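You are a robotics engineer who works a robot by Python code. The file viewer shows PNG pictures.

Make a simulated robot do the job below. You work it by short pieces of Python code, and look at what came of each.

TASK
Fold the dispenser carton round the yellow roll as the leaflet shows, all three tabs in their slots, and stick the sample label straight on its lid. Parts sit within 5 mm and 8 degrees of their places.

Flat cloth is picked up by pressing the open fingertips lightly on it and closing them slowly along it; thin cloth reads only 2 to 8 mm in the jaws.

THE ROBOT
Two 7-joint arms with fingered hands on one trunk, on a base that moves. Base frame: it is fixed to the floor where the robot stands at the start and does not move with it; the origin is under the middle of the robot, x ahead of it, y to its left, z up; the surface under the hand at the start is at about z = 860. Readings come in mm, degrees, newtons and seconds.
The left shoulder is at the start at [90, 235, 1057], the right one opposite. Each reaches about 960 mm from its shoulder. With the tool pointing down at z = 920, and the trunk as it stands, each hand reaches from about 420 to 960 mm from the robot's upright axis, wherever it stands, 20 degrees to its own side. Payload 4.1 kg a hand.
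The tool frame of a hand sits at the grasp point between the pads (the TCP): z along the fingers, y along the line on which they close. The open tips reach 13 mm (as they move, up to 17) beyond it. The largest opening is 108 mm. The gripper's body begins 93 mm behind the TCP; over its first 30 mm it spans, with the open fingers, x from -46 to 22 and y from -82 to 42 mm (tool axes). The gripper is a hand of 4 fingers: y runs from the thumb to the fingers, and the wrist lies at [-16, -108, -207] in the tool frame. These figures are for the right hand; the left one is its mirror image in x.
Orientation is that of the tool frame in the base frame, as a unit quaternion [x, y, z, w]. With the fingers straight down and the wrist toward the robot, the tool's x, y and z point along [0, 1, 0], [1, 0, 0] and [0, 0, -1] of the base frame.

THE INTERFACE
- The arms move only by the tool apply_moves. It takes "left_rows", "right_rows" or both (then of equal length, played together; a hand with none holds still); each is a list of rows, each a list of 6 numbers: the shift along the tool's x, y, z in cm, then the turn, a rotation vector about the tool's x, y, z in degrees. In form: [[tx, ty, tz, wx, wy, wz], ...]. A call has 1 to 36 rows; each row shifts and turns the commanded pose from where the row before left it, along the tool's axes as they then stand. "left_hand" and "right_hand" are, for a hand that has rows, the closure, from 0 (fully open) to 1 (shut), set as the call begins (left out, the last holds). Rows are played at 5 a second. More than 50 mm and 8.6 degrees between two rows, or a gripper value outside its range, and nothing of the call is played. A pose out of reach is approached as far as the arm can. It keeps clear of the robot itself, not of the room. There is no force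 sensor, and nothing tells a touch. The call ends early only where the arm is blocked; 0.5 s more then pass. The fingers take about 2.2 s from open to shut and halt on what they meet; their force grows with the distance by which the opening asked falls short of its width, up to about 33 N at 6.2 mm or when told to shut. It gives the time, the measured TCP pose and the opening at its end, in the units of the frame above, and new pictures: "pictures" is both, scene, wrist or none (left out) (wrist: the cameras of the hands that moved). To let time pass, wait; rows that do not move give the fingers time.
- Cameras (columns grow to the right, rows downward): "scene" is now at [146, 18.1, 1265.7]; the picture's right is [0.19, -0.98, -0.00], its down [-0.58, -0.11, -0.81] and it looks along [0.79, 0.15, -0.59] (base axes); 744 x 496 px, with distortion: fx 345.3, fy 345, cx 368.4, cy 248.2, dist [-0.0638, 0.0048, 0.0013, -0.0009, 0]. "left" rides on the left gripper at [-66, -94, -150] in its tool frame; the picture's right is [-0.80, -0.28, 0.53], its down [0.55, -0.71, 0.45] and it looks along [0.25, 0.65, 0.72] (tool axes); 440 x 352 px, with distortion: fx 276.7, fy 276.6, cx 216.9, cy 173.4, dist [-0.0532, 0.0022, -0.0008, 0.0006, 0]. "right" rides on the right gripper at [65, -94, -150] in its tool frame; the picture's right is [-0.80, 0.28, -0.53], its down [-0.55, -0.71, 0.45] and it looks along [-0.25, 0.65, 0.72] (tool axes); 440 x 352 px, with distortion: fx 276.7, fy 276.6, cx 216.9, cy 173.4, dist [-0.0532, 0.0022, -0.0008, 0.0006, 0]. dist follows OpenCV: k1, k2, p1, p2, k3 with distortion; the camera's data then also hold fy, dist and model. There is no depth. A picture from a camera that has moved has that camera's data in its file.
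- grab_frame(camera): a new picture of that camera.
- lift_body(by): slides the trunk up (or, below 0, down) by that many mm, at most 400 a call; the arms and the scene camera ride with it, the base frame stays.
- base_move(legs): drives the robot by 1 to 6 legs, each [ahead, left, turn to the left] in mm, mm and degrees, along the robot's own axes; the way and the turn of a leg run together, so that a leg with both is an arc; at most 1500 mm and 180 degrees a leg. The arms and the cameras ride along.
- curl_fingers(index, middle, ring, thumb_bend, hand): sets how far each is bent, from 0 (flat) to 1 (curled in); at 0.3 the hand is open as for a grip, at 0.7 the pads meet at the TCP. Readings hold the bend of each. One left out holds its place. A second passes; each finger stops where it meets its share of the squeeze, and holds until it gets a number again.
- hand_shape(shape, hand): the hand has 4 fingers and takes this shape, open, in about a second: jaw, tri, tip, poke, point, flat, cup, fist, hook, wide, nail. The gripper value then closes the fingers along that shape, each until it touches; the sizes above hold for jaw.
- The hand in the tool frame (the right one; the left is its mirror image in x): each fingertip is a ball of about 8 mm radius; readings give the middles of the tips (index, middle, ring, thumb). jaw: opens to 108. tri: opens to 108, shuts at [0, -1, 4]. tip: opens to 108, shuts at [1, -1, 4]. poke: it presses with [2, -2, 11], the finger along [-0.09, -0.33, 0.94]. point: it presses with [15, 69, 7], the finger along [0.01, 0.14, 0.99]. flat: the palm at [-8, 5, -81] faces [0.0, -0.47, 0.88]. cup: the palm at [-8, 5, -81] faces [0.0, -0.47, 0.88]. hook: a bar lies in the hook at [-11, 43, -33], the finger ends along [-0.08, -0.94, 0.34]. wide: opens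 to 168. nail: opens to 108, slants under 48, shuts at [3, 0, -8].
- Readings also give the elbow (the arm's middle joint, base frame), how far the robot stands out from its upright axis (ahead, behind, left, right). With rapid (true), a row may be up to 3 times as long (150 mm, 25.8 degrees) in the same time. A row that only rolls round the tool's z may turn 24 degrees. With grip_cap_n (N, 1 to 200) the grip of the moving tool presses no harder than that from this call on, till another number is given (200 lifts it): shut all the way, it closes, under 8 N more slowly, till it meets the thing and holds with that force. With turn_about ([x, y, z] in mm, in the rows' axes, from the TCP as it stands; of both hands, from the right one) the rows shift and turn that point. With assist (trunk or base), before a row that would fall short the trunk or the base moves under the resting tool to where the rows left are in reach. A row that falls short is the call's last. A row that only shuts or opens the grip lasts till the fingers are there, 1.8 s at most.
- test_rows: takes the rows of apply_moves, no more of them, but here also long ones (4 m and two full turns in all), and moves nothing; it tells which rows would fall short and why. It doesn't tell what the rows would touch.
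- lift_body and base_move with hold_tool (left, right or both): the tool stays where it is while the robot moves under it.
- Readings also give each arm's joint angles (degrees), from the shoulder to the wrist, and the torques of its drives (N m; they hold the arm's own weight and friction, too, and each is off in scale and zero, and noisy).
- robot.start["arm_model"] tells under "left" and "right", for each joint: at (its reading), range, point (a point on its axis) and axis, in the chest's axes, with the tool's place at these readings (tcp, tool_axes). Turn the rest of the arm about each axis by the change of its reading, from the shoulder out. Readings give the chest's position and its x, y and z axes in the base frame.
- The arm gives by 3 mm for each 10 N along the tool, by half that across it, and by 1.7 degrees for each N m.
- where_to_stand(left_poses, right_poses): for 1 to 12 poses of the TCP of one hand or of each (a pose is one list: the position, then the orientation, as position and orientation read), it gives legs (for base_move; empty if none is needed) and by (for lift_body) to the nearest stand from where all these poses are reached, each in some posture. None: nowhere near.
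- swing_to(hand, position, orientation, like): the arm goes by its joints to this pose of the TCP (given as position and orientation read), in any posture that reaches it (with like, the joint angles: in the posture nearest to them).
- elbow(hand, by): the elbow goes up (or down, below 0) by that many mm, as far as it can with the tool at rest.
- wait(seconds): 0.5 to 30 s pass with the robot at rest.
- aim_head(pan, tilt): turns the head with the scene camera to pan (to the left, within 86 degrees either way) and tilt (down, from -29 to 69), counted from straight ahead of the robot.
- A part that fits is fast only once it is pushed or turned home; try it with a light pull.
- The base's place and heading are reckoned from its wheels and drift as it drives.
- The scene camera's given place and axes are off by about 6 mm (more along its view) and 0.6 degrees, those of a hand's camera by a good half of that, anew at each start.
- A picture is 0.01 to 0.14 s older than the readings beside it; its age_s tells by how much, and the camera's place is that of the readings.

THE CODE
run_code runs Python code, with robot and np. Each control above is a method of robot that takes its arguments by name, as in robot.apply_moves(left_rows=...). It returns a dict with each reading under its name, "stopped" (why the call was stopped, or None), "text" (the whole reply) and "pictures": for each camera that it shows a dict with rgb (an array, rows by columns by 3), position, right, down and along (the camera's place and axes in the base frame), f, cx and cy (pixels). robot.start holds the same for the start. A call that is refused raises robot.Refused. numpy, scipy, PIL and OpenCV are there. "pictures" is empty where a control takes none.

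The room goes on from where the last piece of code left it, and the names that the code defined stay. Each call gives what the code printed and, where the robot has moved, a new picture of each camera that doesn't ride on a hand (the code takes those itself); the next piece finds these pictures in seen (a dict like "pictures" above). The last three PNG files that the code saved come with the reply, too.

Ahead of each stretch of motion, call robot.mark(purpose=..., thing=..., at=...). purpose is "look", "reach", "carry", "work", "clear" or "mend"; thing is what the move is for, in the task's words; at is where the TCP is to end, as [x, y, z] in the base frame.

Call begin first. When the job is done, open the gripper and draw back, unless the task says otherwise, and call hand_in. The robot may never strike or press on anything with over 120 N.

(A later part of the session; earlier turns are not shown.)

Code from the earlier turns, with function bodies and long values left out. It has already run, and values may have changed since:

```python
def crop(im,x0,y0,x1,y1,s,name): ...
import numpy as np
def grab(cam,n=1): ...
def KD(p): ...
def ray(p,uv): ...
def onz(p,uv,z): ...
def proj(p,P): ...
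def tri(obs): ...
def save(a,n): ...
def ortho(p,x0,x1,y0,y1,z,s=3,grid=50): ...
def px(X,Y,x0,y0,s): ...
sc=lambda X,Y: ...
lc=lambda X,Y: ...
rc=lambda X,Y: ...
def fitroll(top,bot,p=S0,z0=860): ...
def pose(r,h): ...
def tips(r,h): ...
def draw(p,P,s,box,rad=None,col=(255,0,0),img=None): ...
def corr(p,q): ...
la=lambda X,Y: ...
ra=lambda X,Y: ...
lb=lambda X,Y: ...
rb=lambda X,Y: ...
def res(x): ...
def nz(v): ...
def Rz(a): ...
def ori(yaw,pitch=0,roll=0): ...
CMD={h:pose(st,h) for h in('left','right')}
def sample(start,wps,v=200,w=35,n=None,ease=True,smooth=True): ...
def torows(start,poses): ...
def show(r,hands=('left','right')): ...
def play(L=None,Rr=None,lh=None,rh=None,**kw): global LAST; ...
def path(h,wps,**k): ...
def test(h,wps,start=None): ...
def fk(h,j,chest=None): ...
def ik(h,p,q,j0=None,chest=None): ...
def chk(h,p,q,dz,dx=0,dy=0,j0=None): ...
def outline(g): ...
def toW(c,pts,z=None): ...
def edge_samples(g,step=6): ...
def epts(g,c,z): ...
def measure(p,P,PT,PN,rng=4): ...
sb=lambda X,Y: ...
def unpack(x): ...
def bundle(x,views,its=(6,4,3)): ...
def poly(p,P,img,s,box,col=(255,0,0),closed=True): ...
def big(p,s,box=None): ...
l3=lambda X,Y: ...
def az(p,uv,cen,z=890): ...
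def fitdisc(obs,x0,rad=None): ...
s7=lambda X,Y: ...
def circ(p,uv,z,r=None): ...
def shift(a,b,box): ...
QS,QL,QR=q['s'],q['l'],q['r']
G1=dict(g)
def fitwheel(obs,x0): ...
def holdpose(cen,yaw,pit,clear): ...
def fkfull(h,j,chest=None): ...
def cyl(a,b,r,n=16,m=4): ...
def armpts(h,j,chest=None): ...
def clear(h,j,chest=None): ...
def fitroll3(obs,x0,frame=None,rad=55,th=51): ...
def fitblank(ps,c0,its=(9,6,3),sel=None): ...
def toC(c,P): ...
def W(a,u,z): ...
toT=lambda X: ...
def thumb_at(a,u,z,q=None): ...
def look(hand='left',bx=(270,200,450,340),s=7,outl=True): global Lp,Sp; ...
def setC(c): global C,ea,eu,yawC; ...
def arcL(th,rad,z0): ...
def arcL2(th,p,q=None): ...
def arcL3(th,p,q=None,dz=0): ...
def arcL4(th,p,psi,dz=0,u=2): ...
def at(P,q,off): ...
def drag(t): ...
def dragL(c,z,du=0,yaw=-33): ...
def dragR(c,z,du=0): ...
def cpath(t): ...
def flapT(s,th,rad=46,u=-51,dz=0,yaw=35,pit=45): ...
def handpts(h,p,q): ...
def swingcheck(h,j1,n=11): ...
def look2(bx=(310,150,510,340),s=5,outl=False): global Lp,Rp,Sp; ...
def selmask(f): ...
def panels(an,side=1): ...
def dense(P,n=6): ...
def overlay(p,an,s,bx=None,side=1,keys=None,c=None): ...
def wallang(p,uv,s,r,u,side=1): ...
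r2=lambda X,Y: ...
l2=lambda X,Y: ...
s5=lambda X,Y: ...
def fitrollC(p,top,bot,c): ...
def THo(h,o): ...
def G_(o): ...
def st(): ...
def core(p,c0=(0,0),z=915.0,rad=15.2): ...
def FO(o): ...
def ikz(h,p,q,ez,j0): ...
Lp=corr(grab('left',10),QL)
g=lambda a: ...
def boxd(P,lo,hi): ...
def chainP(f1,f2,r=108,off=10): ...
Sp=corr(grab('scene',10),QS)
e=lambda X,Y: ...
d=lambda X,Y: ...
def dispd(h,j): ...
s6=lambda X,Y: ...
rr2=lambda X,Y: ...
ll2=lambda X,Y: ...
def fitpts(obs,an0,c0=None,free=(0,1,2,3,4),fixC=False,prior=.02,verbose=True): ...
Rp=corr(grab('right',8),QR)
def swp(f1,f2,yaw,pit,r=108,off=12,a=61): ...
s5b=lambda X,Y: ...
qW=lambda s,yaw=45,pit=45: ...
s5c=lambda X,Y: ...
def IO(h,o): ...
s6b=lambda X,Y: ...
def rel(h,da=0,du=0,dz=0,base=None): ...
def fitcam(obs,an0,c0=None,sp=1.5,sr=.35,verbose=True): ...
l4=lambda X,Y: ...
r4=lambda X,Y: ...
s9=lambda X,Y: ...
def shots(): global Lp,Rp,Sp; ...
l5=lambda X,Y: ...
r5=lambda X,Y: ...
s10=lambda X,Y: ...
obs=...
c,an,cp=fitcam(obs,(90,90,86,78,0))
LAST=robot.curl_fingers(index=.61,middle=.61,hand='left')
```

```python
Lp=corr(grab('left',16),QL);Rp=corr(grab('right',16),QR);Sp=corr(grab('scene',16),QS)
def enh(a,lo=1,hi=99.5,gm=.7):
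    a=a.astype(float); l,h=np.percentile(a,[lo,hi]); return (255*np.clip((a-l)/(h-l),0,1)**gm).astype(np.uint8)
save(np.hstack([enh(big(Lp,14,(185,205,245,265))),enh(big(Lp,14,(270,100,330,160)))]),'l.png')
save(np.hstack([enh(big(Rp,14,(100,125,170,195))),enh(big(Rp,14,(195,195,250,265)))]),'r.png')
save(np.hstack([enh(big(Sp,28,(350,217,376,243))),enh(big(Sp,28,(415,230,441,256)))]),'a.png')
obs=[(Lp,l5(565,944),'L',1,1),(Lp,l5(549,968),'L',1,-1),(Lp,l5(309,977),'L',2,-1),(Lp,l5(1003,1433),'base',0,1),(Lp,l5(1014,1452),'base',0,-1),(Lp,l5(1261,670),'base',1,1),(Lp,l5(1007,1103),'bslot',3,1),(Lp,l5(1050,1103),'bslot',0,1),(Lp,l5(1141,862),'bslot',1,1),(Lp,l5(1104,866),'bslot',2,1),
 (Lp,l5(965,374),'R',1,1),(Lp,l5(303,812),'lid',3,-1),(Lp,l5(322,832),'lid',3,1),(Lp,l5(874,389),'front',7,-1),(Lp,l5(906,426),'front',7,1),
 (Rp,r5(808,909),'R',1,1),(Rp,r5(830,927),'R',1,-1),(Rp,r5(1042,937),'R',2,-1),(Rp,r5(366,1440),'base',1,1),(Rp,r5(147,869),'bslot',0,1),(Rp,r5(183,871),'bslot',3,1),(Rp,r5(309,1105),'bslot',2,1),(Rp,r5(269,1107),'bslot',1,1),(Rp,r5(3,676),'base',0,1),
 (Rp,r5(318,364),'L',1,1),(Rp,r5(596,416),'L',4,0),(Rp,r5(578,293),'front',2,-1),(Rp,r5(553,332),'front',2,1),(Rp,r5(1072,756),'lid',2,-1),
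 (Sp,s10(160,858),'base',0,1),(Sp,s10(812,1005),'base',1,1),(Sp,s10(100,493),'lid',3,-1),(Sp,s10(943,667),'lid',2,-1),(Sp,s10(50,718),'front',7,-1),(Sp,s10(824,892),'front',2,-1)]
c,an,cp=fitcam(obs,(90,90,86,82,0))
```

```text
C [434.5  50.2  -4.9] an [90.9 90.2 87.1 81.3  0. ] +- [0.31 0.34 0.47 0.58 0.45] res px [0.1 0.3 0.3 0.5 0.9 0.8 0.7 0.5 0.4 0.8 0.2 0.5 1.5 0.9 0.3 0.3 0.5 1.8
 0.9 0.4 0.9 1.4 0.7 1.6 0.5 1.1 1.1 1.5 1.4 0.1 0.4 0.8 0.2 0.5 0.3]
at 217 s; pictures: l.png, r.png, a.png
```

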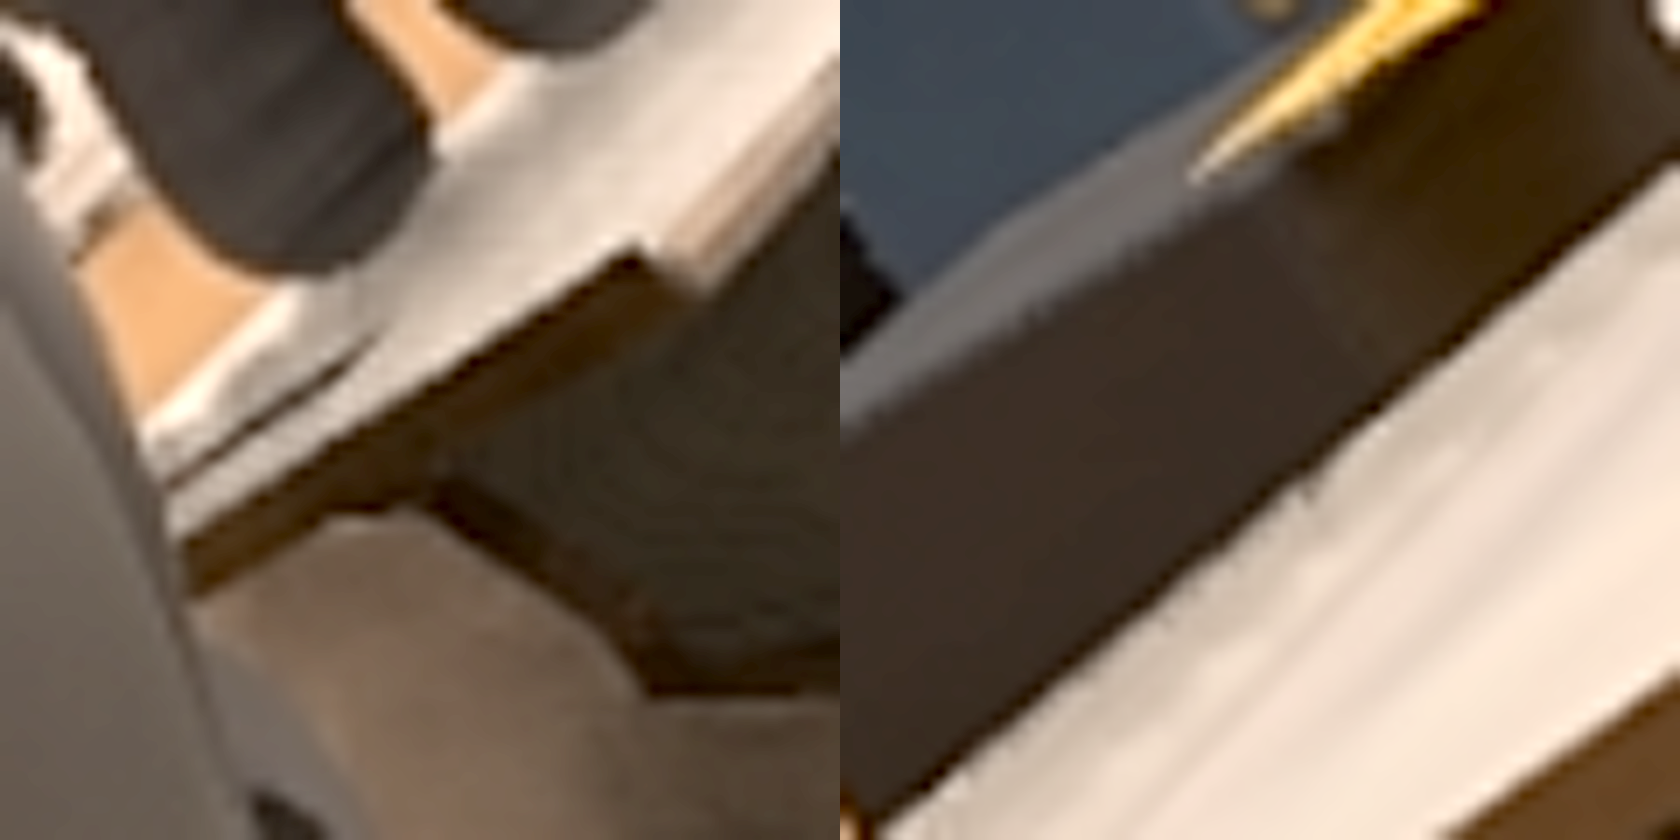

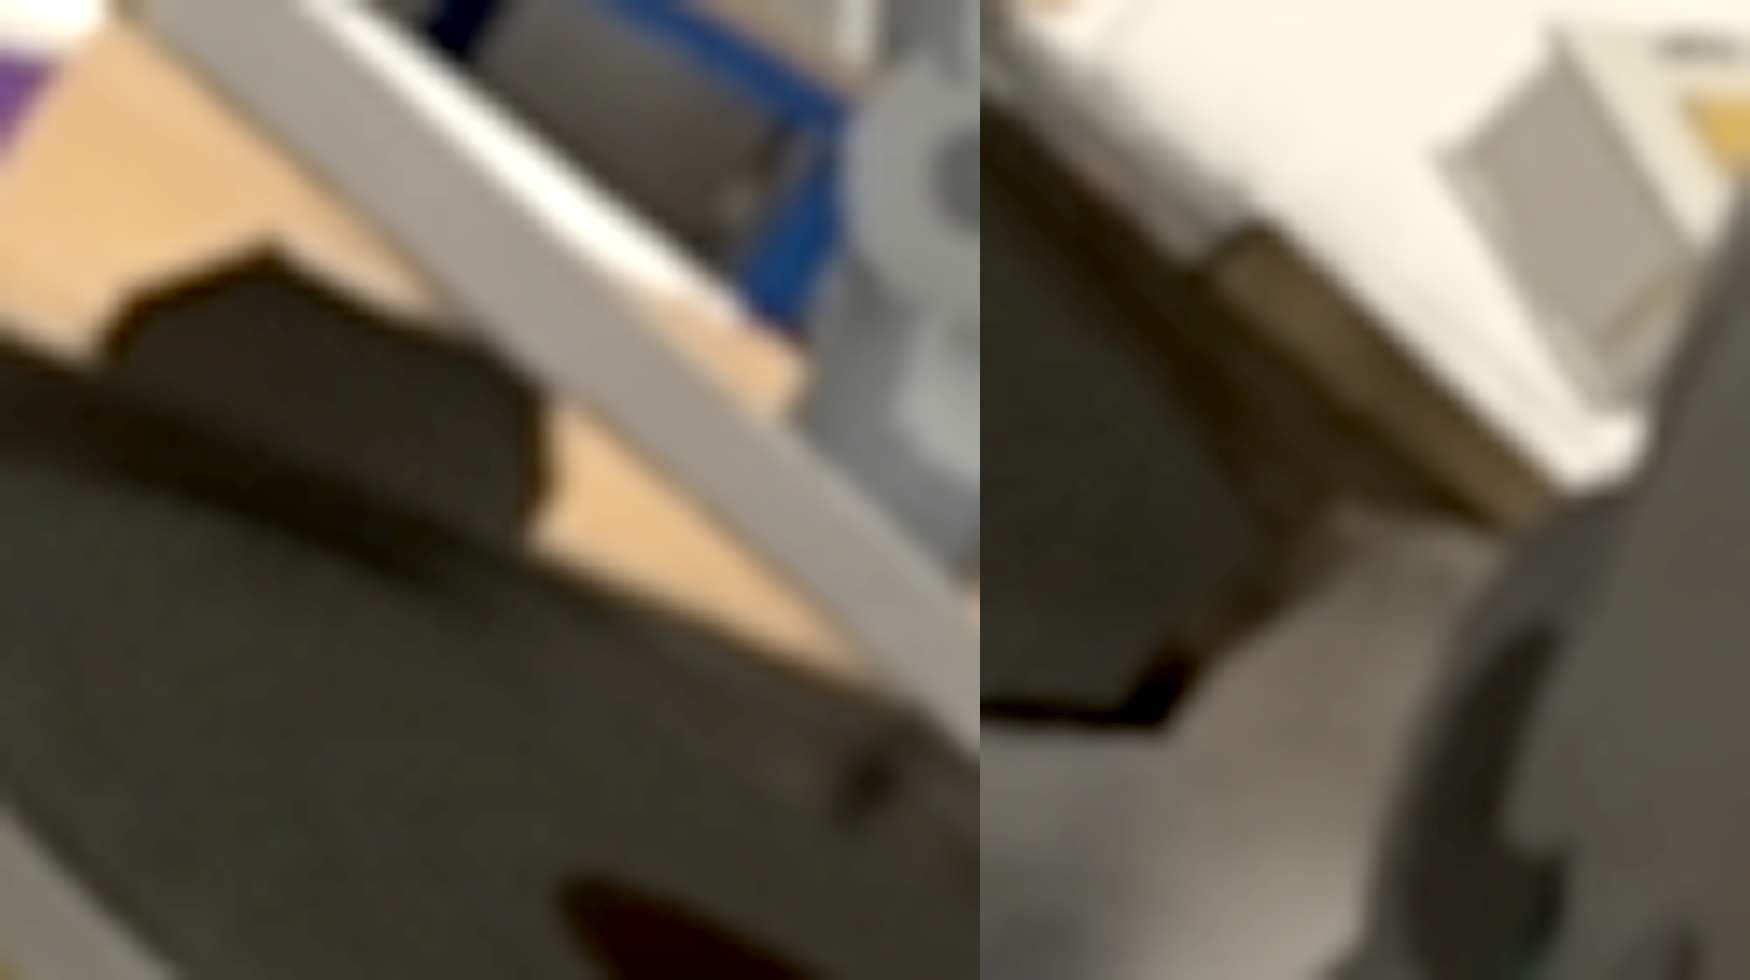

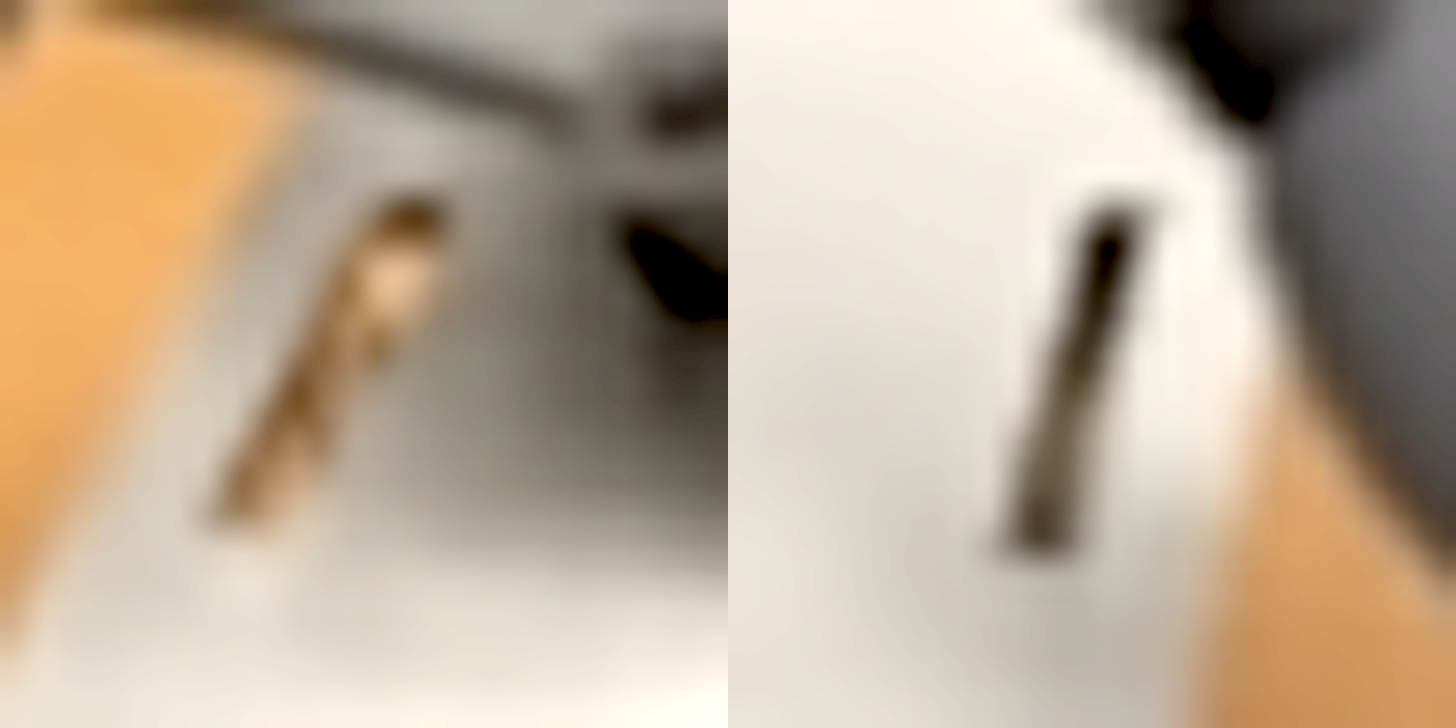

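```python
LAST=robot.curl_fingers(index=.565,middle=.565,hand='left'); print(LAST['left_bend'],LAST['left_fingertips'])
r=play([rel('left',-.4),rel('left',-.8),rel('left',-1.1)],None); st()
shots()
```

```text
[0.56, 0.55, 0.51, 0.54] [[-8.9, 26.9, 4.5], [8.7, 27.2, 7.3], [26.5, 33.2, 0.1], [3.2, -32.4, 4.2]]
left [438.6  97.7 929.4] err [ 0.8 -2.7  4.2] [-0.4 -0.5  0.3] open 43.5 fingers j [23.9, 54.9, -40.9, 107.8, -75.5, 13.2, 130.6] elb [96.1, 529.1, 996.8]
left tipsC [[-25.1, 8.1, 82.2], [-36.1, 21.2, 82.1], [-45.8, 37.3, 91.7], [-65.7, -10.3, 44.6]]
right tipsC [[7.0, 32.2, 146.0], [15.1, 55.3, 147.7], [37.5, 64.4, 148.0], [71.4, -11.4, 43.3]]
at 219 s; pictures: scene, l.png, r.png, a.png
```

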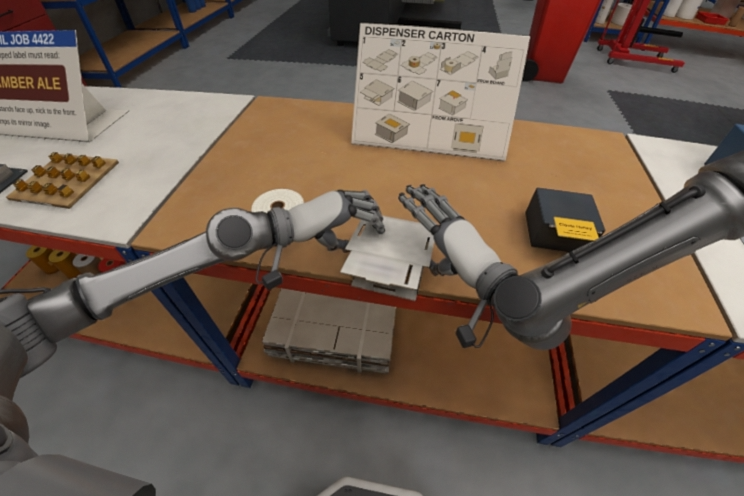

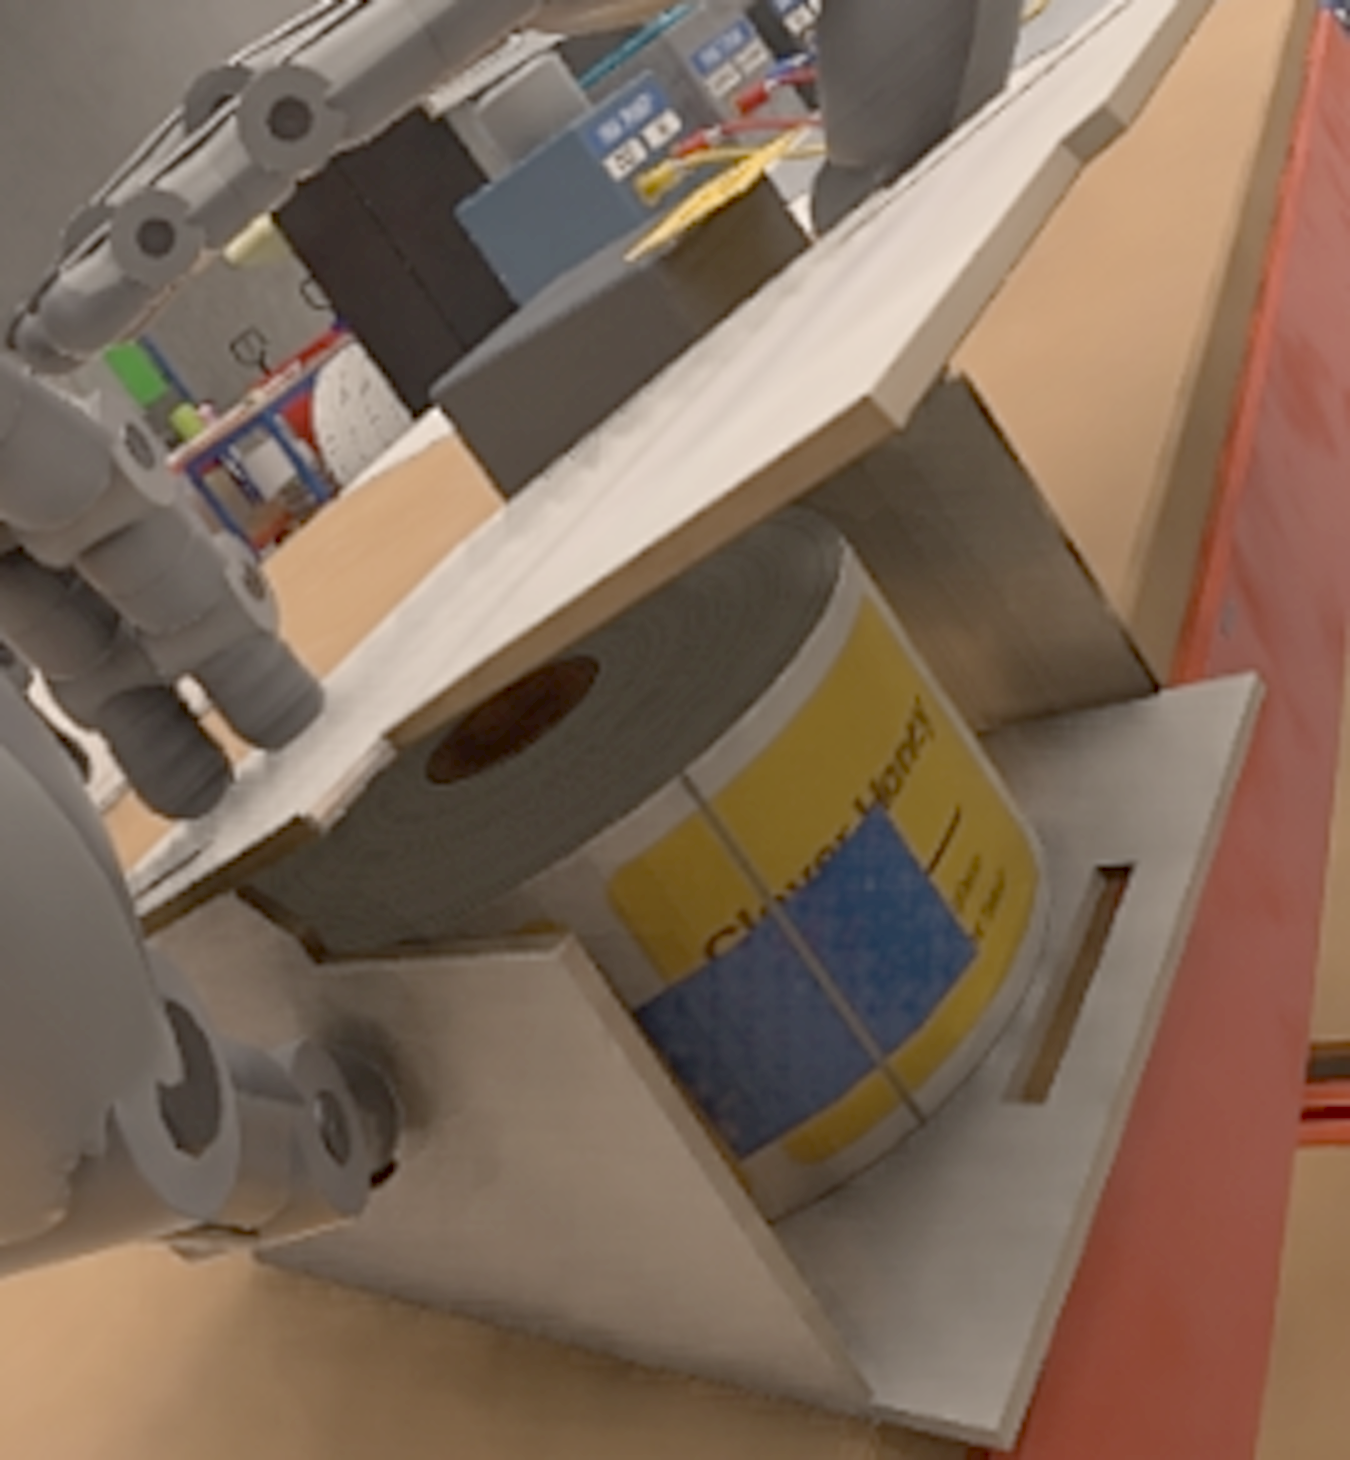

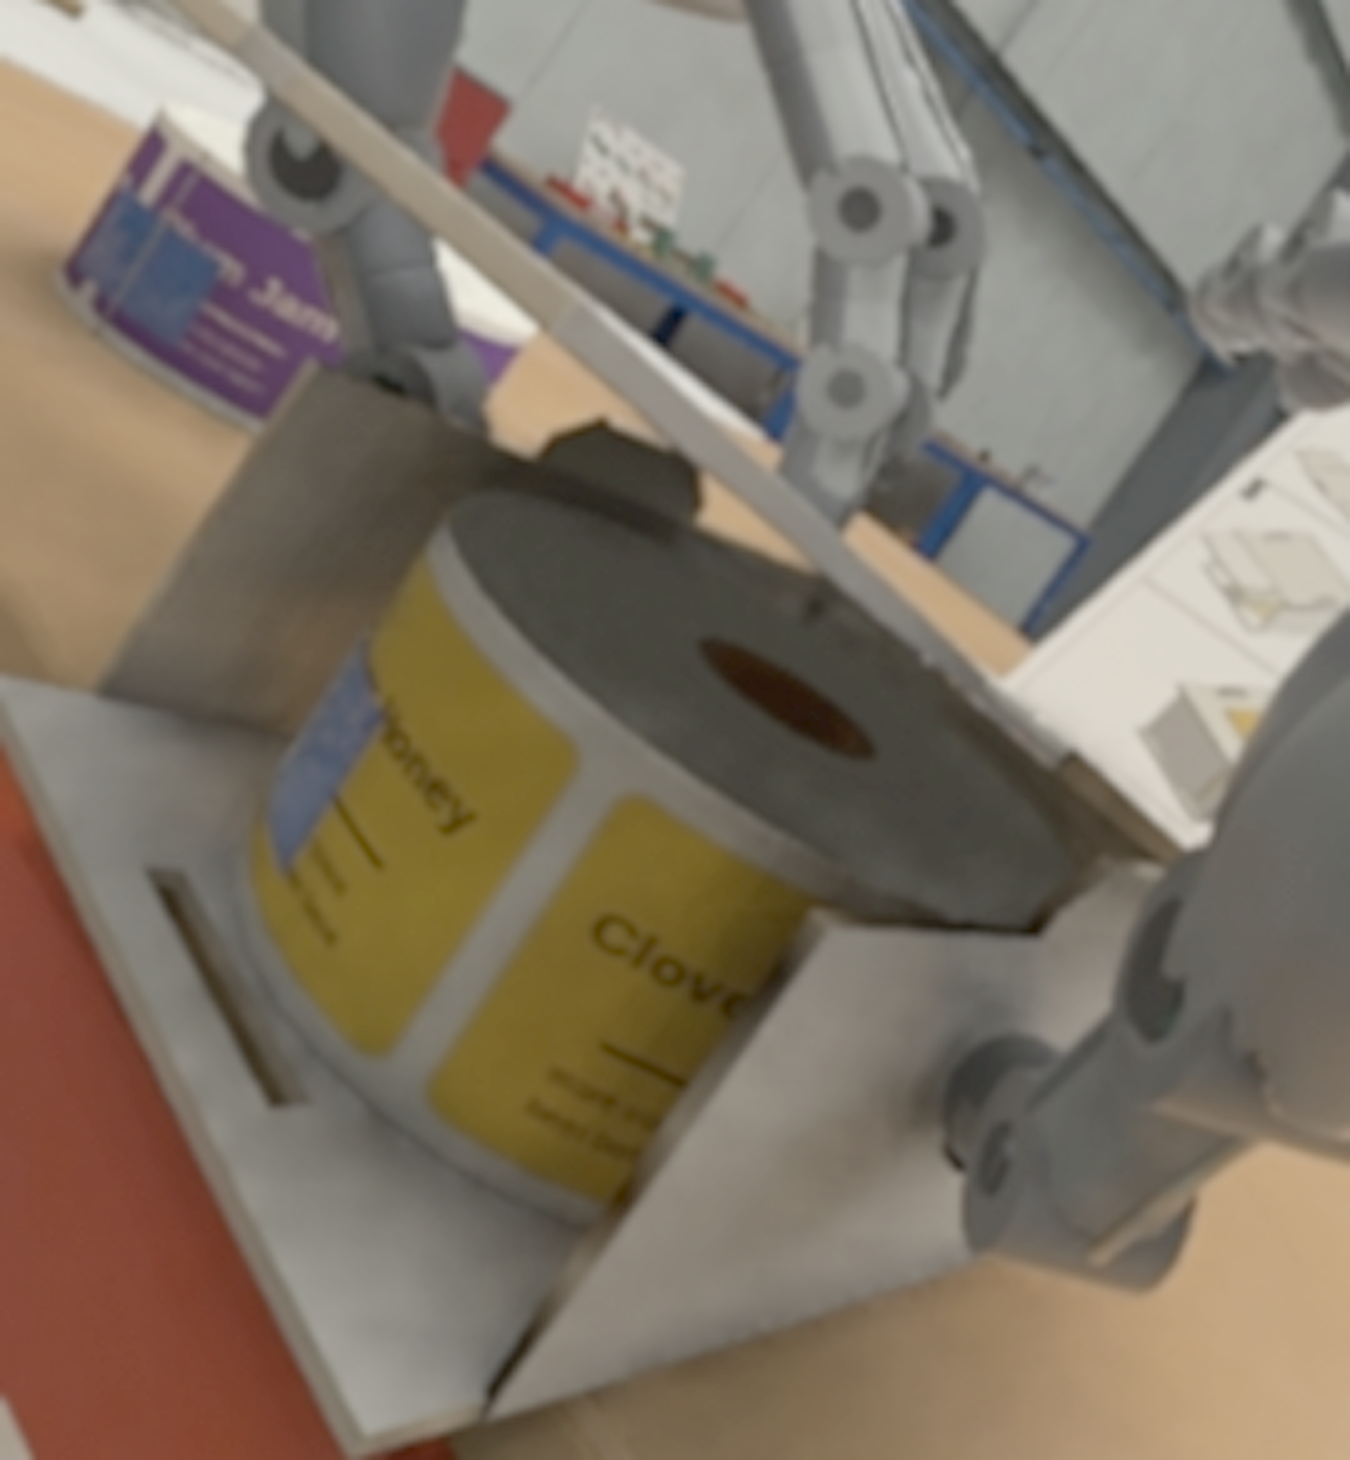

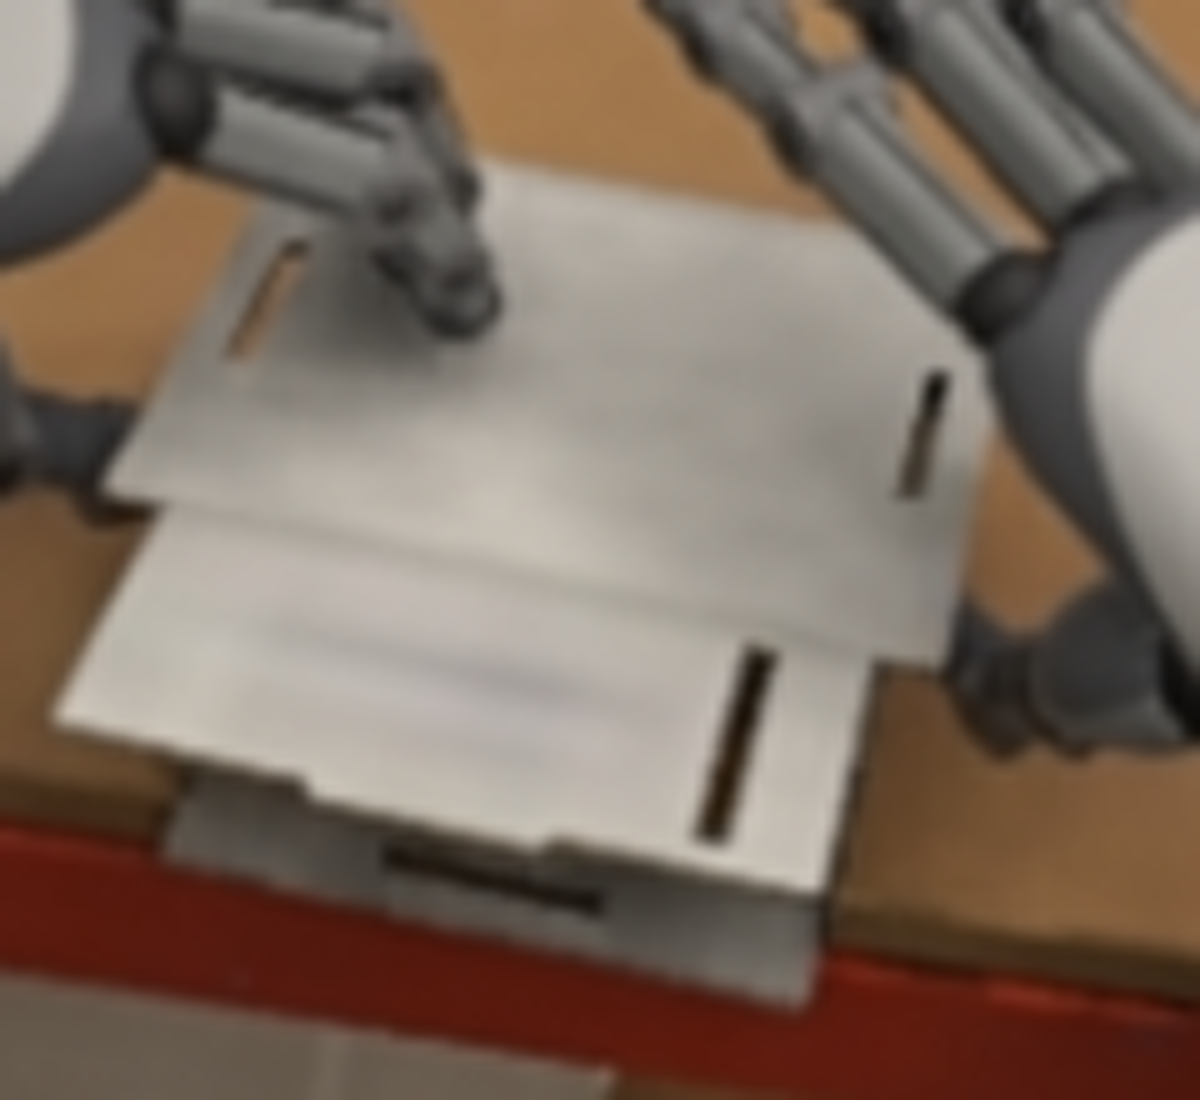

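```python
obs=[(Lp,l5(572,933),'L',1,1),(Lp,l5(556,956),'L',1,-1),(Lp,l5(314,965),'L',2,-1),(Lp,l5(998,1433),'base',0,1),(Lp,l5(1009,1452),'base',0,-1),(Lp,l5(1256,672),'base',1,1),(Lp,l5(1001,1102),'bslot',3,1),(Lp,l5(1045,1103),'bslot',0,1),(Lp,l5(1136,863),'bslot',1,1),(Lp,l5(1099,867),'bslot',2,1),
 (Lp,l5(961,374),'R',1,1),(Lp,l5(300,814),'lid',3,-1),(Lp,l5(318,835),'lid',3,1),(Lp,l5(869,394),'front',7,-1),(Lp,l5(901,431),'front',7,1),
 (Rp,r5(808,909),'R',1,1),(Rp,r5(830,927),'R',1,-1),(Rp,r5(1042,937),'R',2,-1),(Rp,r5(366,1440),'base',1,1),(Rp,r5(147,869),'bslot',0,1),(Rp,r5(183,871),'bslot',3,1),(Rp,r5(309,1105),'bslot',2,1),(Rp,r5(269,1107),'bslot',1,1),(Rp,r5(3,676),'base',0,1),
 (Rp,r5(325,370),'L',1,1),(Rp,r5(603,422),'L',4,0),(Rp,r5(578,293),'front',2,-1),(Rp,r5(553,332),'front',2,1),(Rp,r5(1072,756),'lid',2,-1),
 (Sp,s10(160,858),'base',0,1),(Sp,s10(810,1008),'base',1,1),(Sp,s10(100,493),'lid',3,-1),(Sp,s10(943,667),'lid',2,-1),(Sp,s10(50,718),'front',7,-1),(Sp,s10(824,892),'front',2,-1)]
c,an,cp=fitcam(obs,(92,90,87,81,0))
RpRef=Rp; 
r=play([rel('left',-.5*k) for k in (1,2,3,4,5)],None); st()
shots()
```

```text
C [434.2  50.3  -4.9] an [92.7 90.2 86.8 81.6 -0.1] +- [0.33 0.35 0.49 0.61 0.44] res px [0.1 0.5 0.7 0.4 0.9 0.8 0.5 0.5 0.5 0.9 0.3 0.4 1.6 0.8 0.3 0.3 0.5 1.8
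 1.  0.4 1.  1.4 0.6 1.4 0.9 1.1 1.2 1.4 1.2 0.1 0.3 0.8 0.1 0.4 0.4]
left [437.8 102.8 927.4] err [-0.2 -0.   2.2] [-0.2 -0.3  0.1] open 42.8 fingers j [23.3, 55.0, -40.4, 107.8, -74.9, 13.8, 129.7] elb [93.4, 530.6, 998.7]
left tipsC [[-31.3, 7.8, 81.2], [-43.8, 16.5, 77.1], [-50.6, 36.2, 89.5], [-71.2, -11.6, 43.2]]
right tipsC [[6.7, 32.3, 146.0], [14.9, 55.3, 147.7], [37.3, 64.5, 148.0], [71.2, -11.3, 43.3]]
at 221 s; pictures: scene, l.png, r.png, a.png
```

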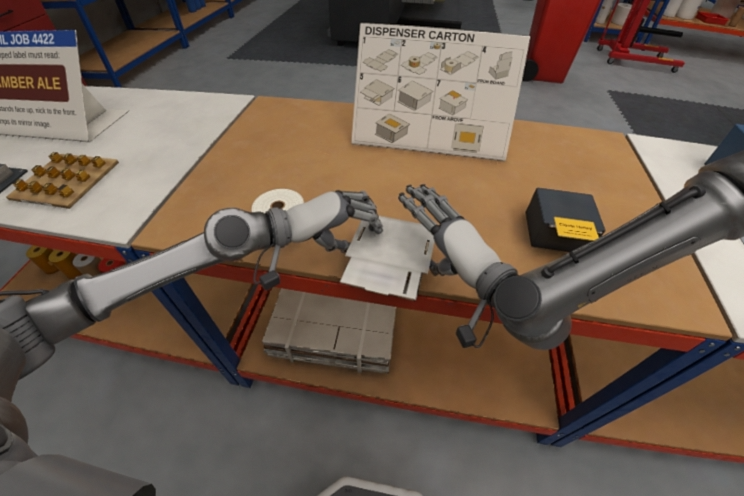

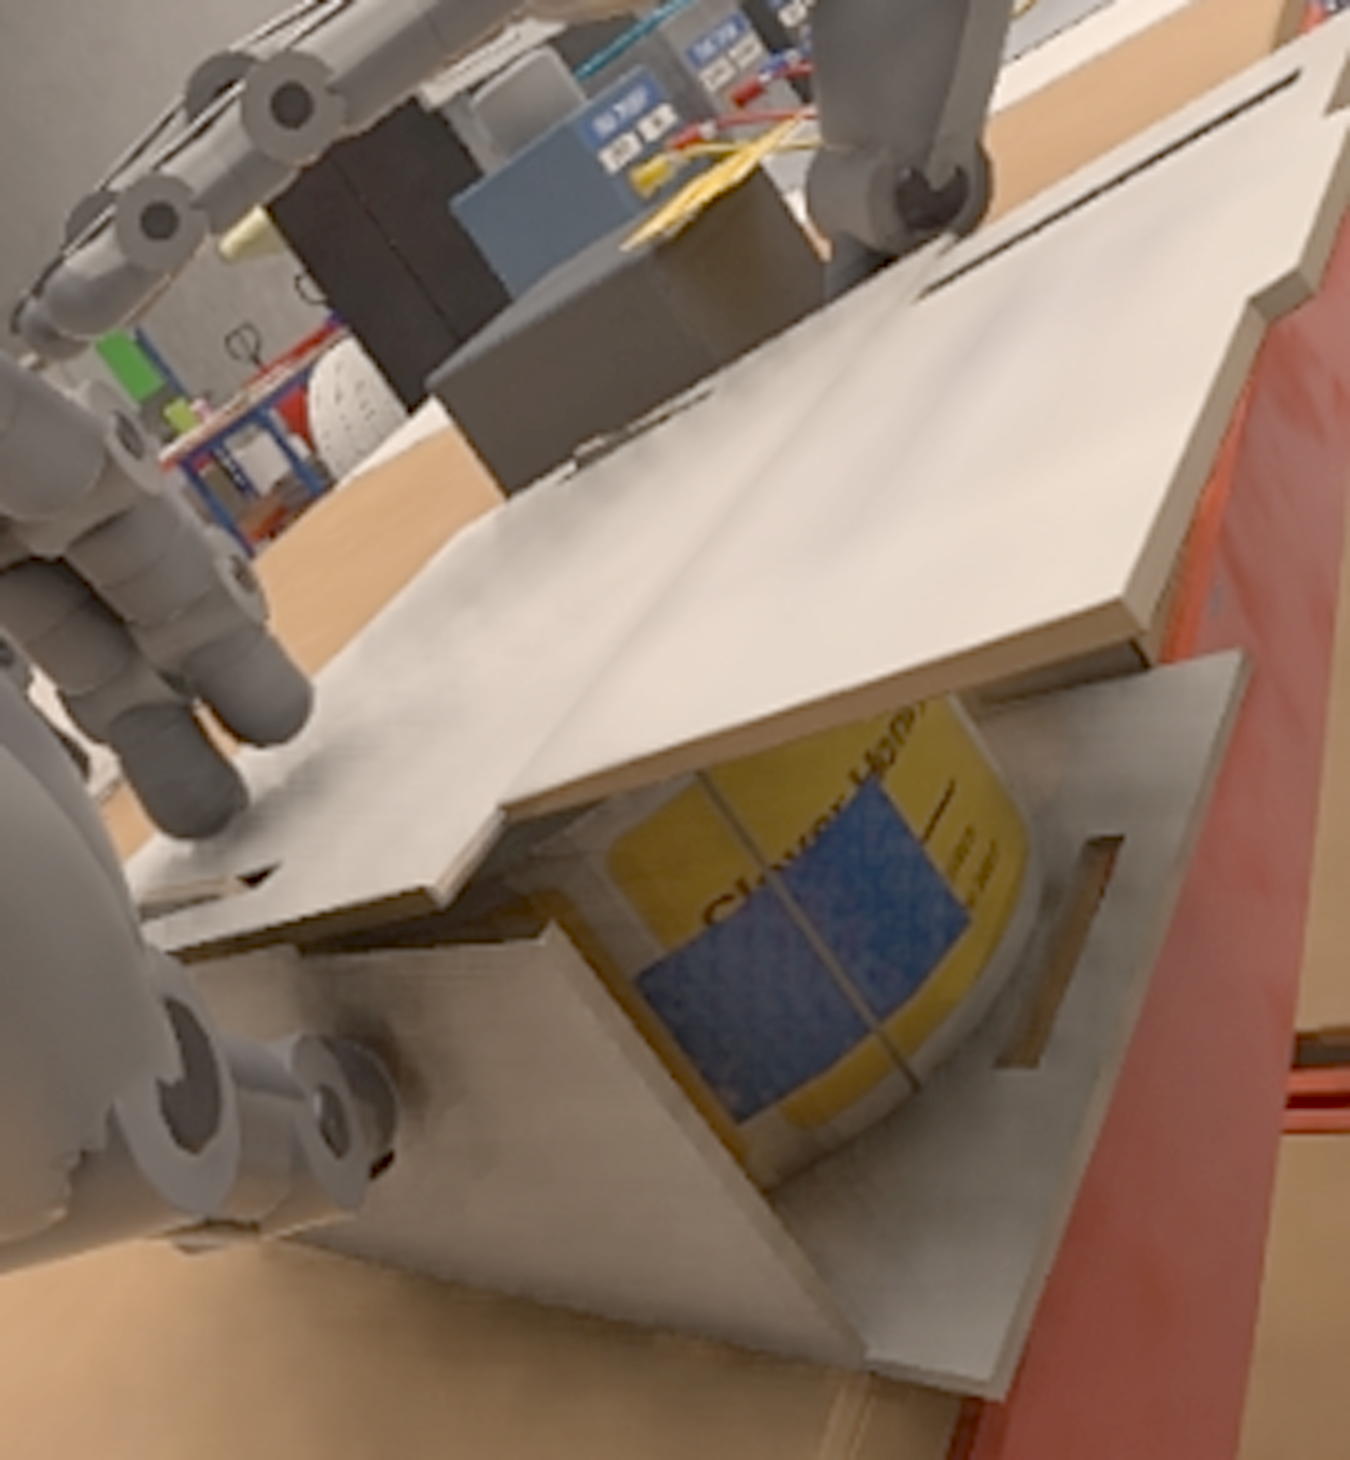

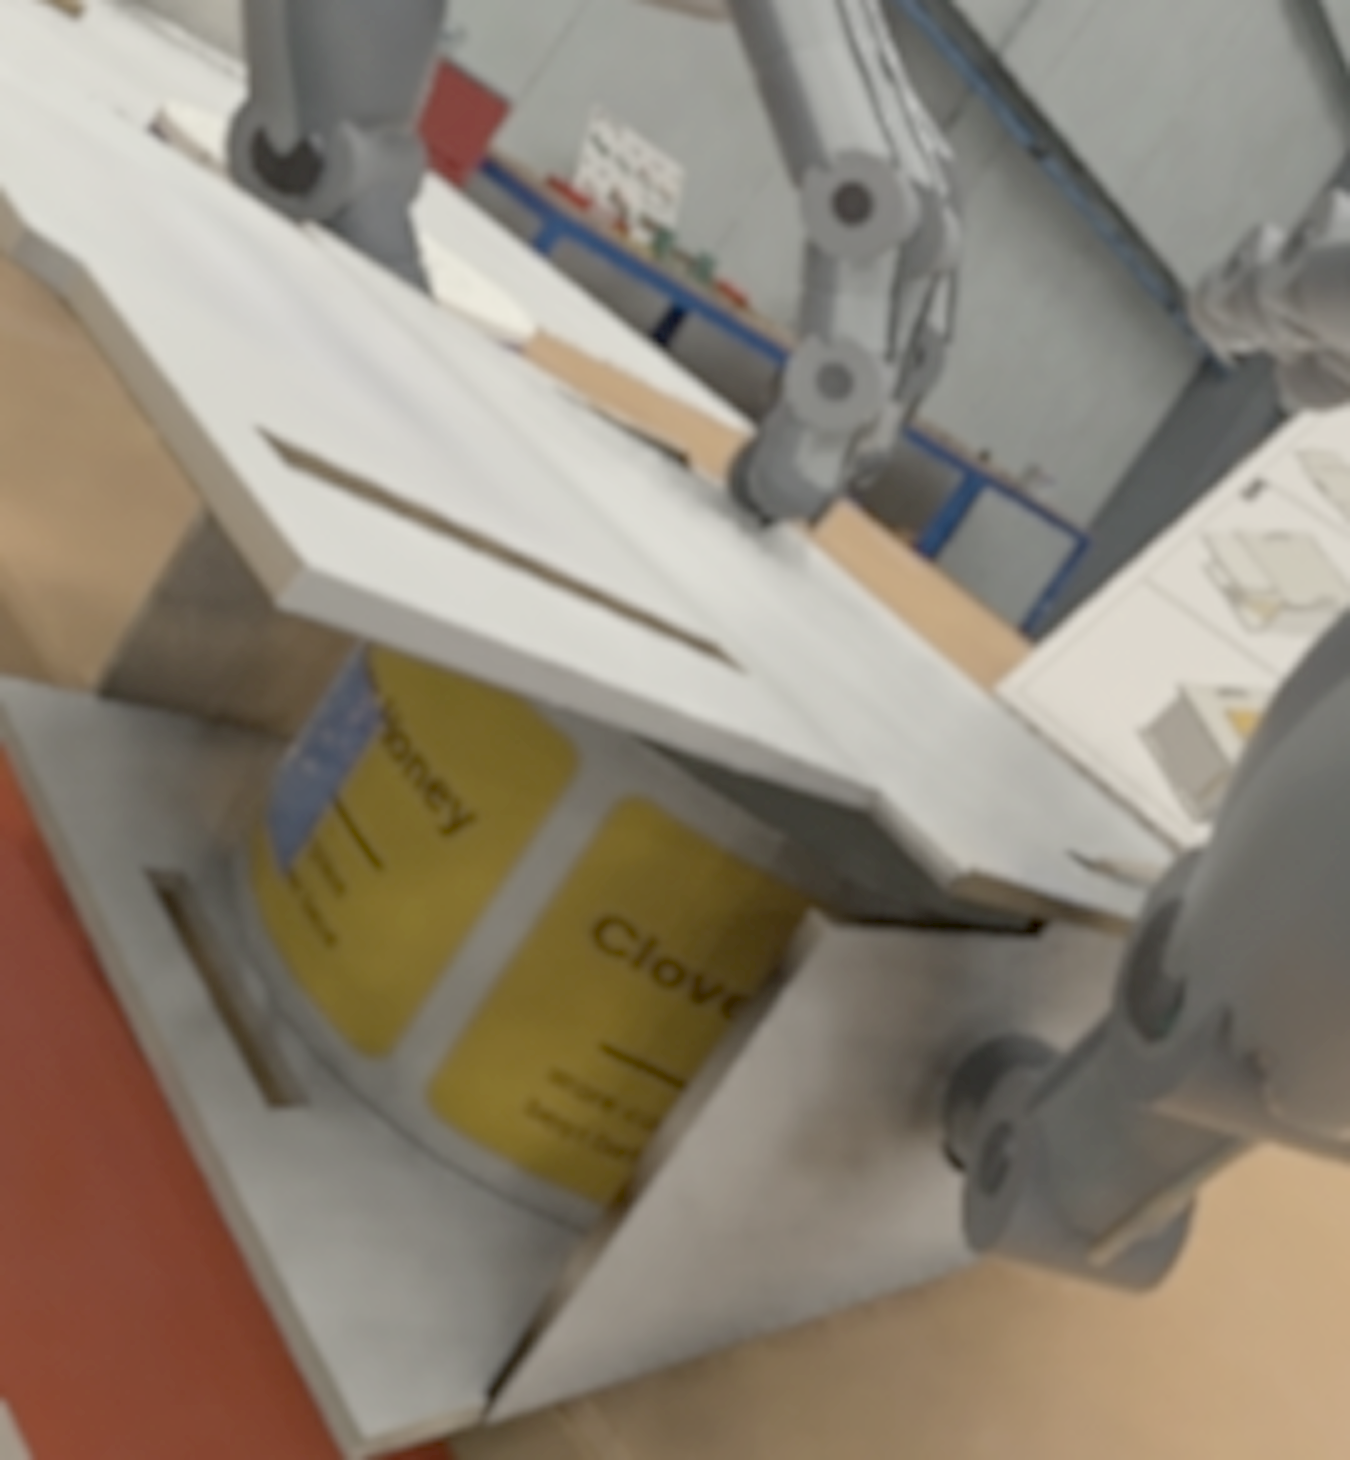

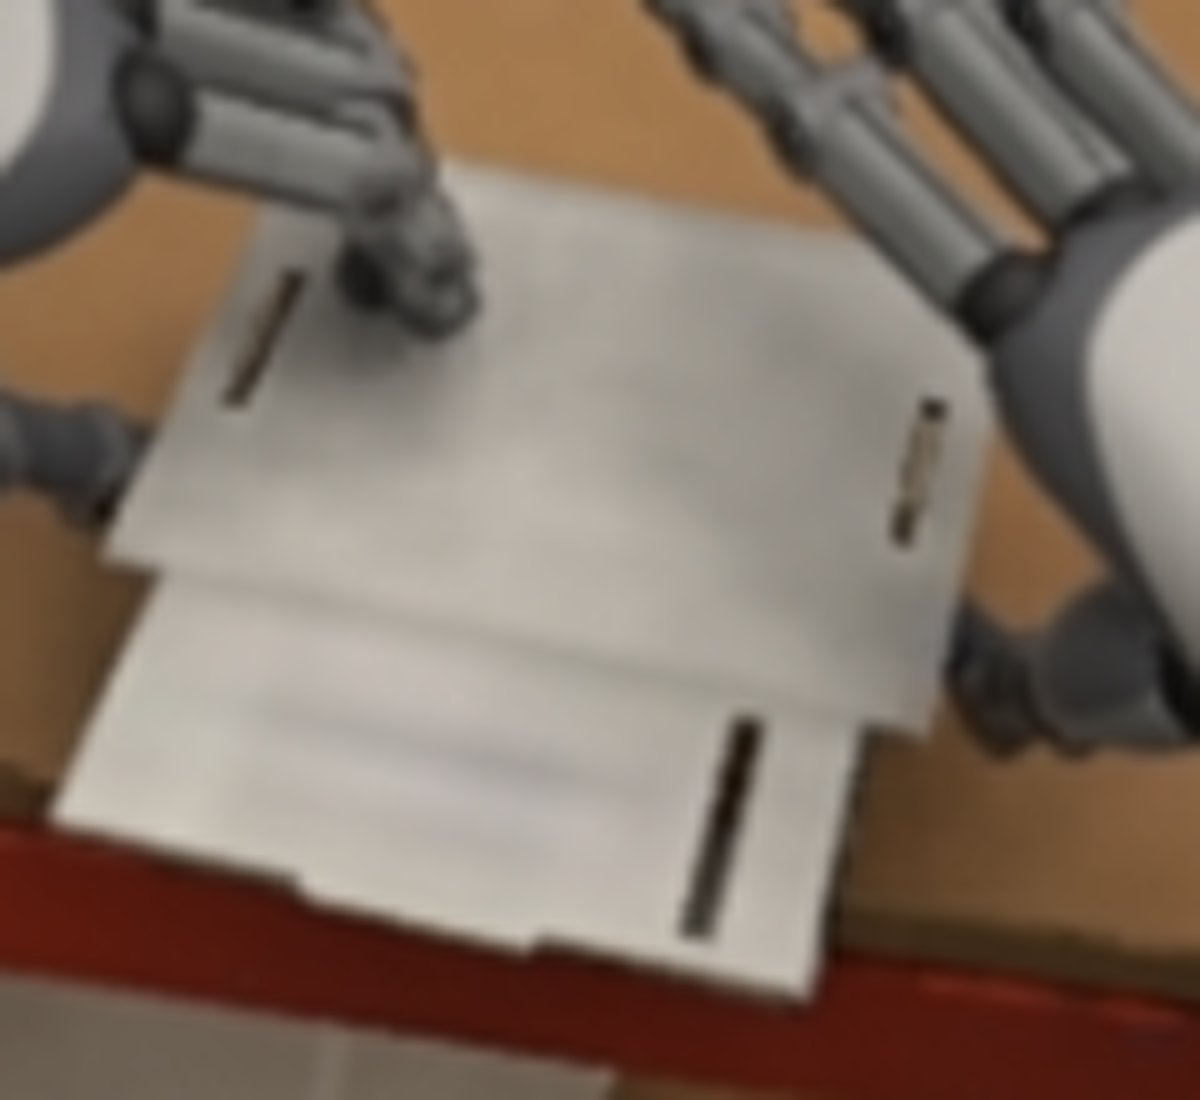

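```python
robot.mark(purpose='work',thing='lid of the carton, pressed home',at=list(rel('left',-1.5,-1,-11)[0]))
r=play(path('left',[rel('left',-1.5,-1,-11)],v=15),None); st(); print(clear('left',r['left_joint angles']))
shots()
```

```text
left [437.  103.4 921.6] err [-0.1 -1.   7.4] [-0.5 -0.4  0.2] open 42.2 fingers j [21.4, 53.2, -38.9, 106.9, -73.6, 14.7, 126.2] elb [86.0, 523.4, 984.4]
left tipsC [[-32.8, 6.1, 76.2], [-39.8, 20.1, 74.3], [-51.3, 35.3, 83.8], [-71.0, -11.3, 37.9]]
right tipsC [[7.1, 32.2, 146.0], [15.2, 55.3, 147.7], [37.6, 64.4, 148.0], [71.5, -11.3, 43.3]]
{'fore': (62, 90), 'j6': (39, 53), 'j7': (85, 81), 'elb': (259, 369), 'cam': (120, 167)}
at 222 s; pictures: scene, l.png, r.png, a.png
```

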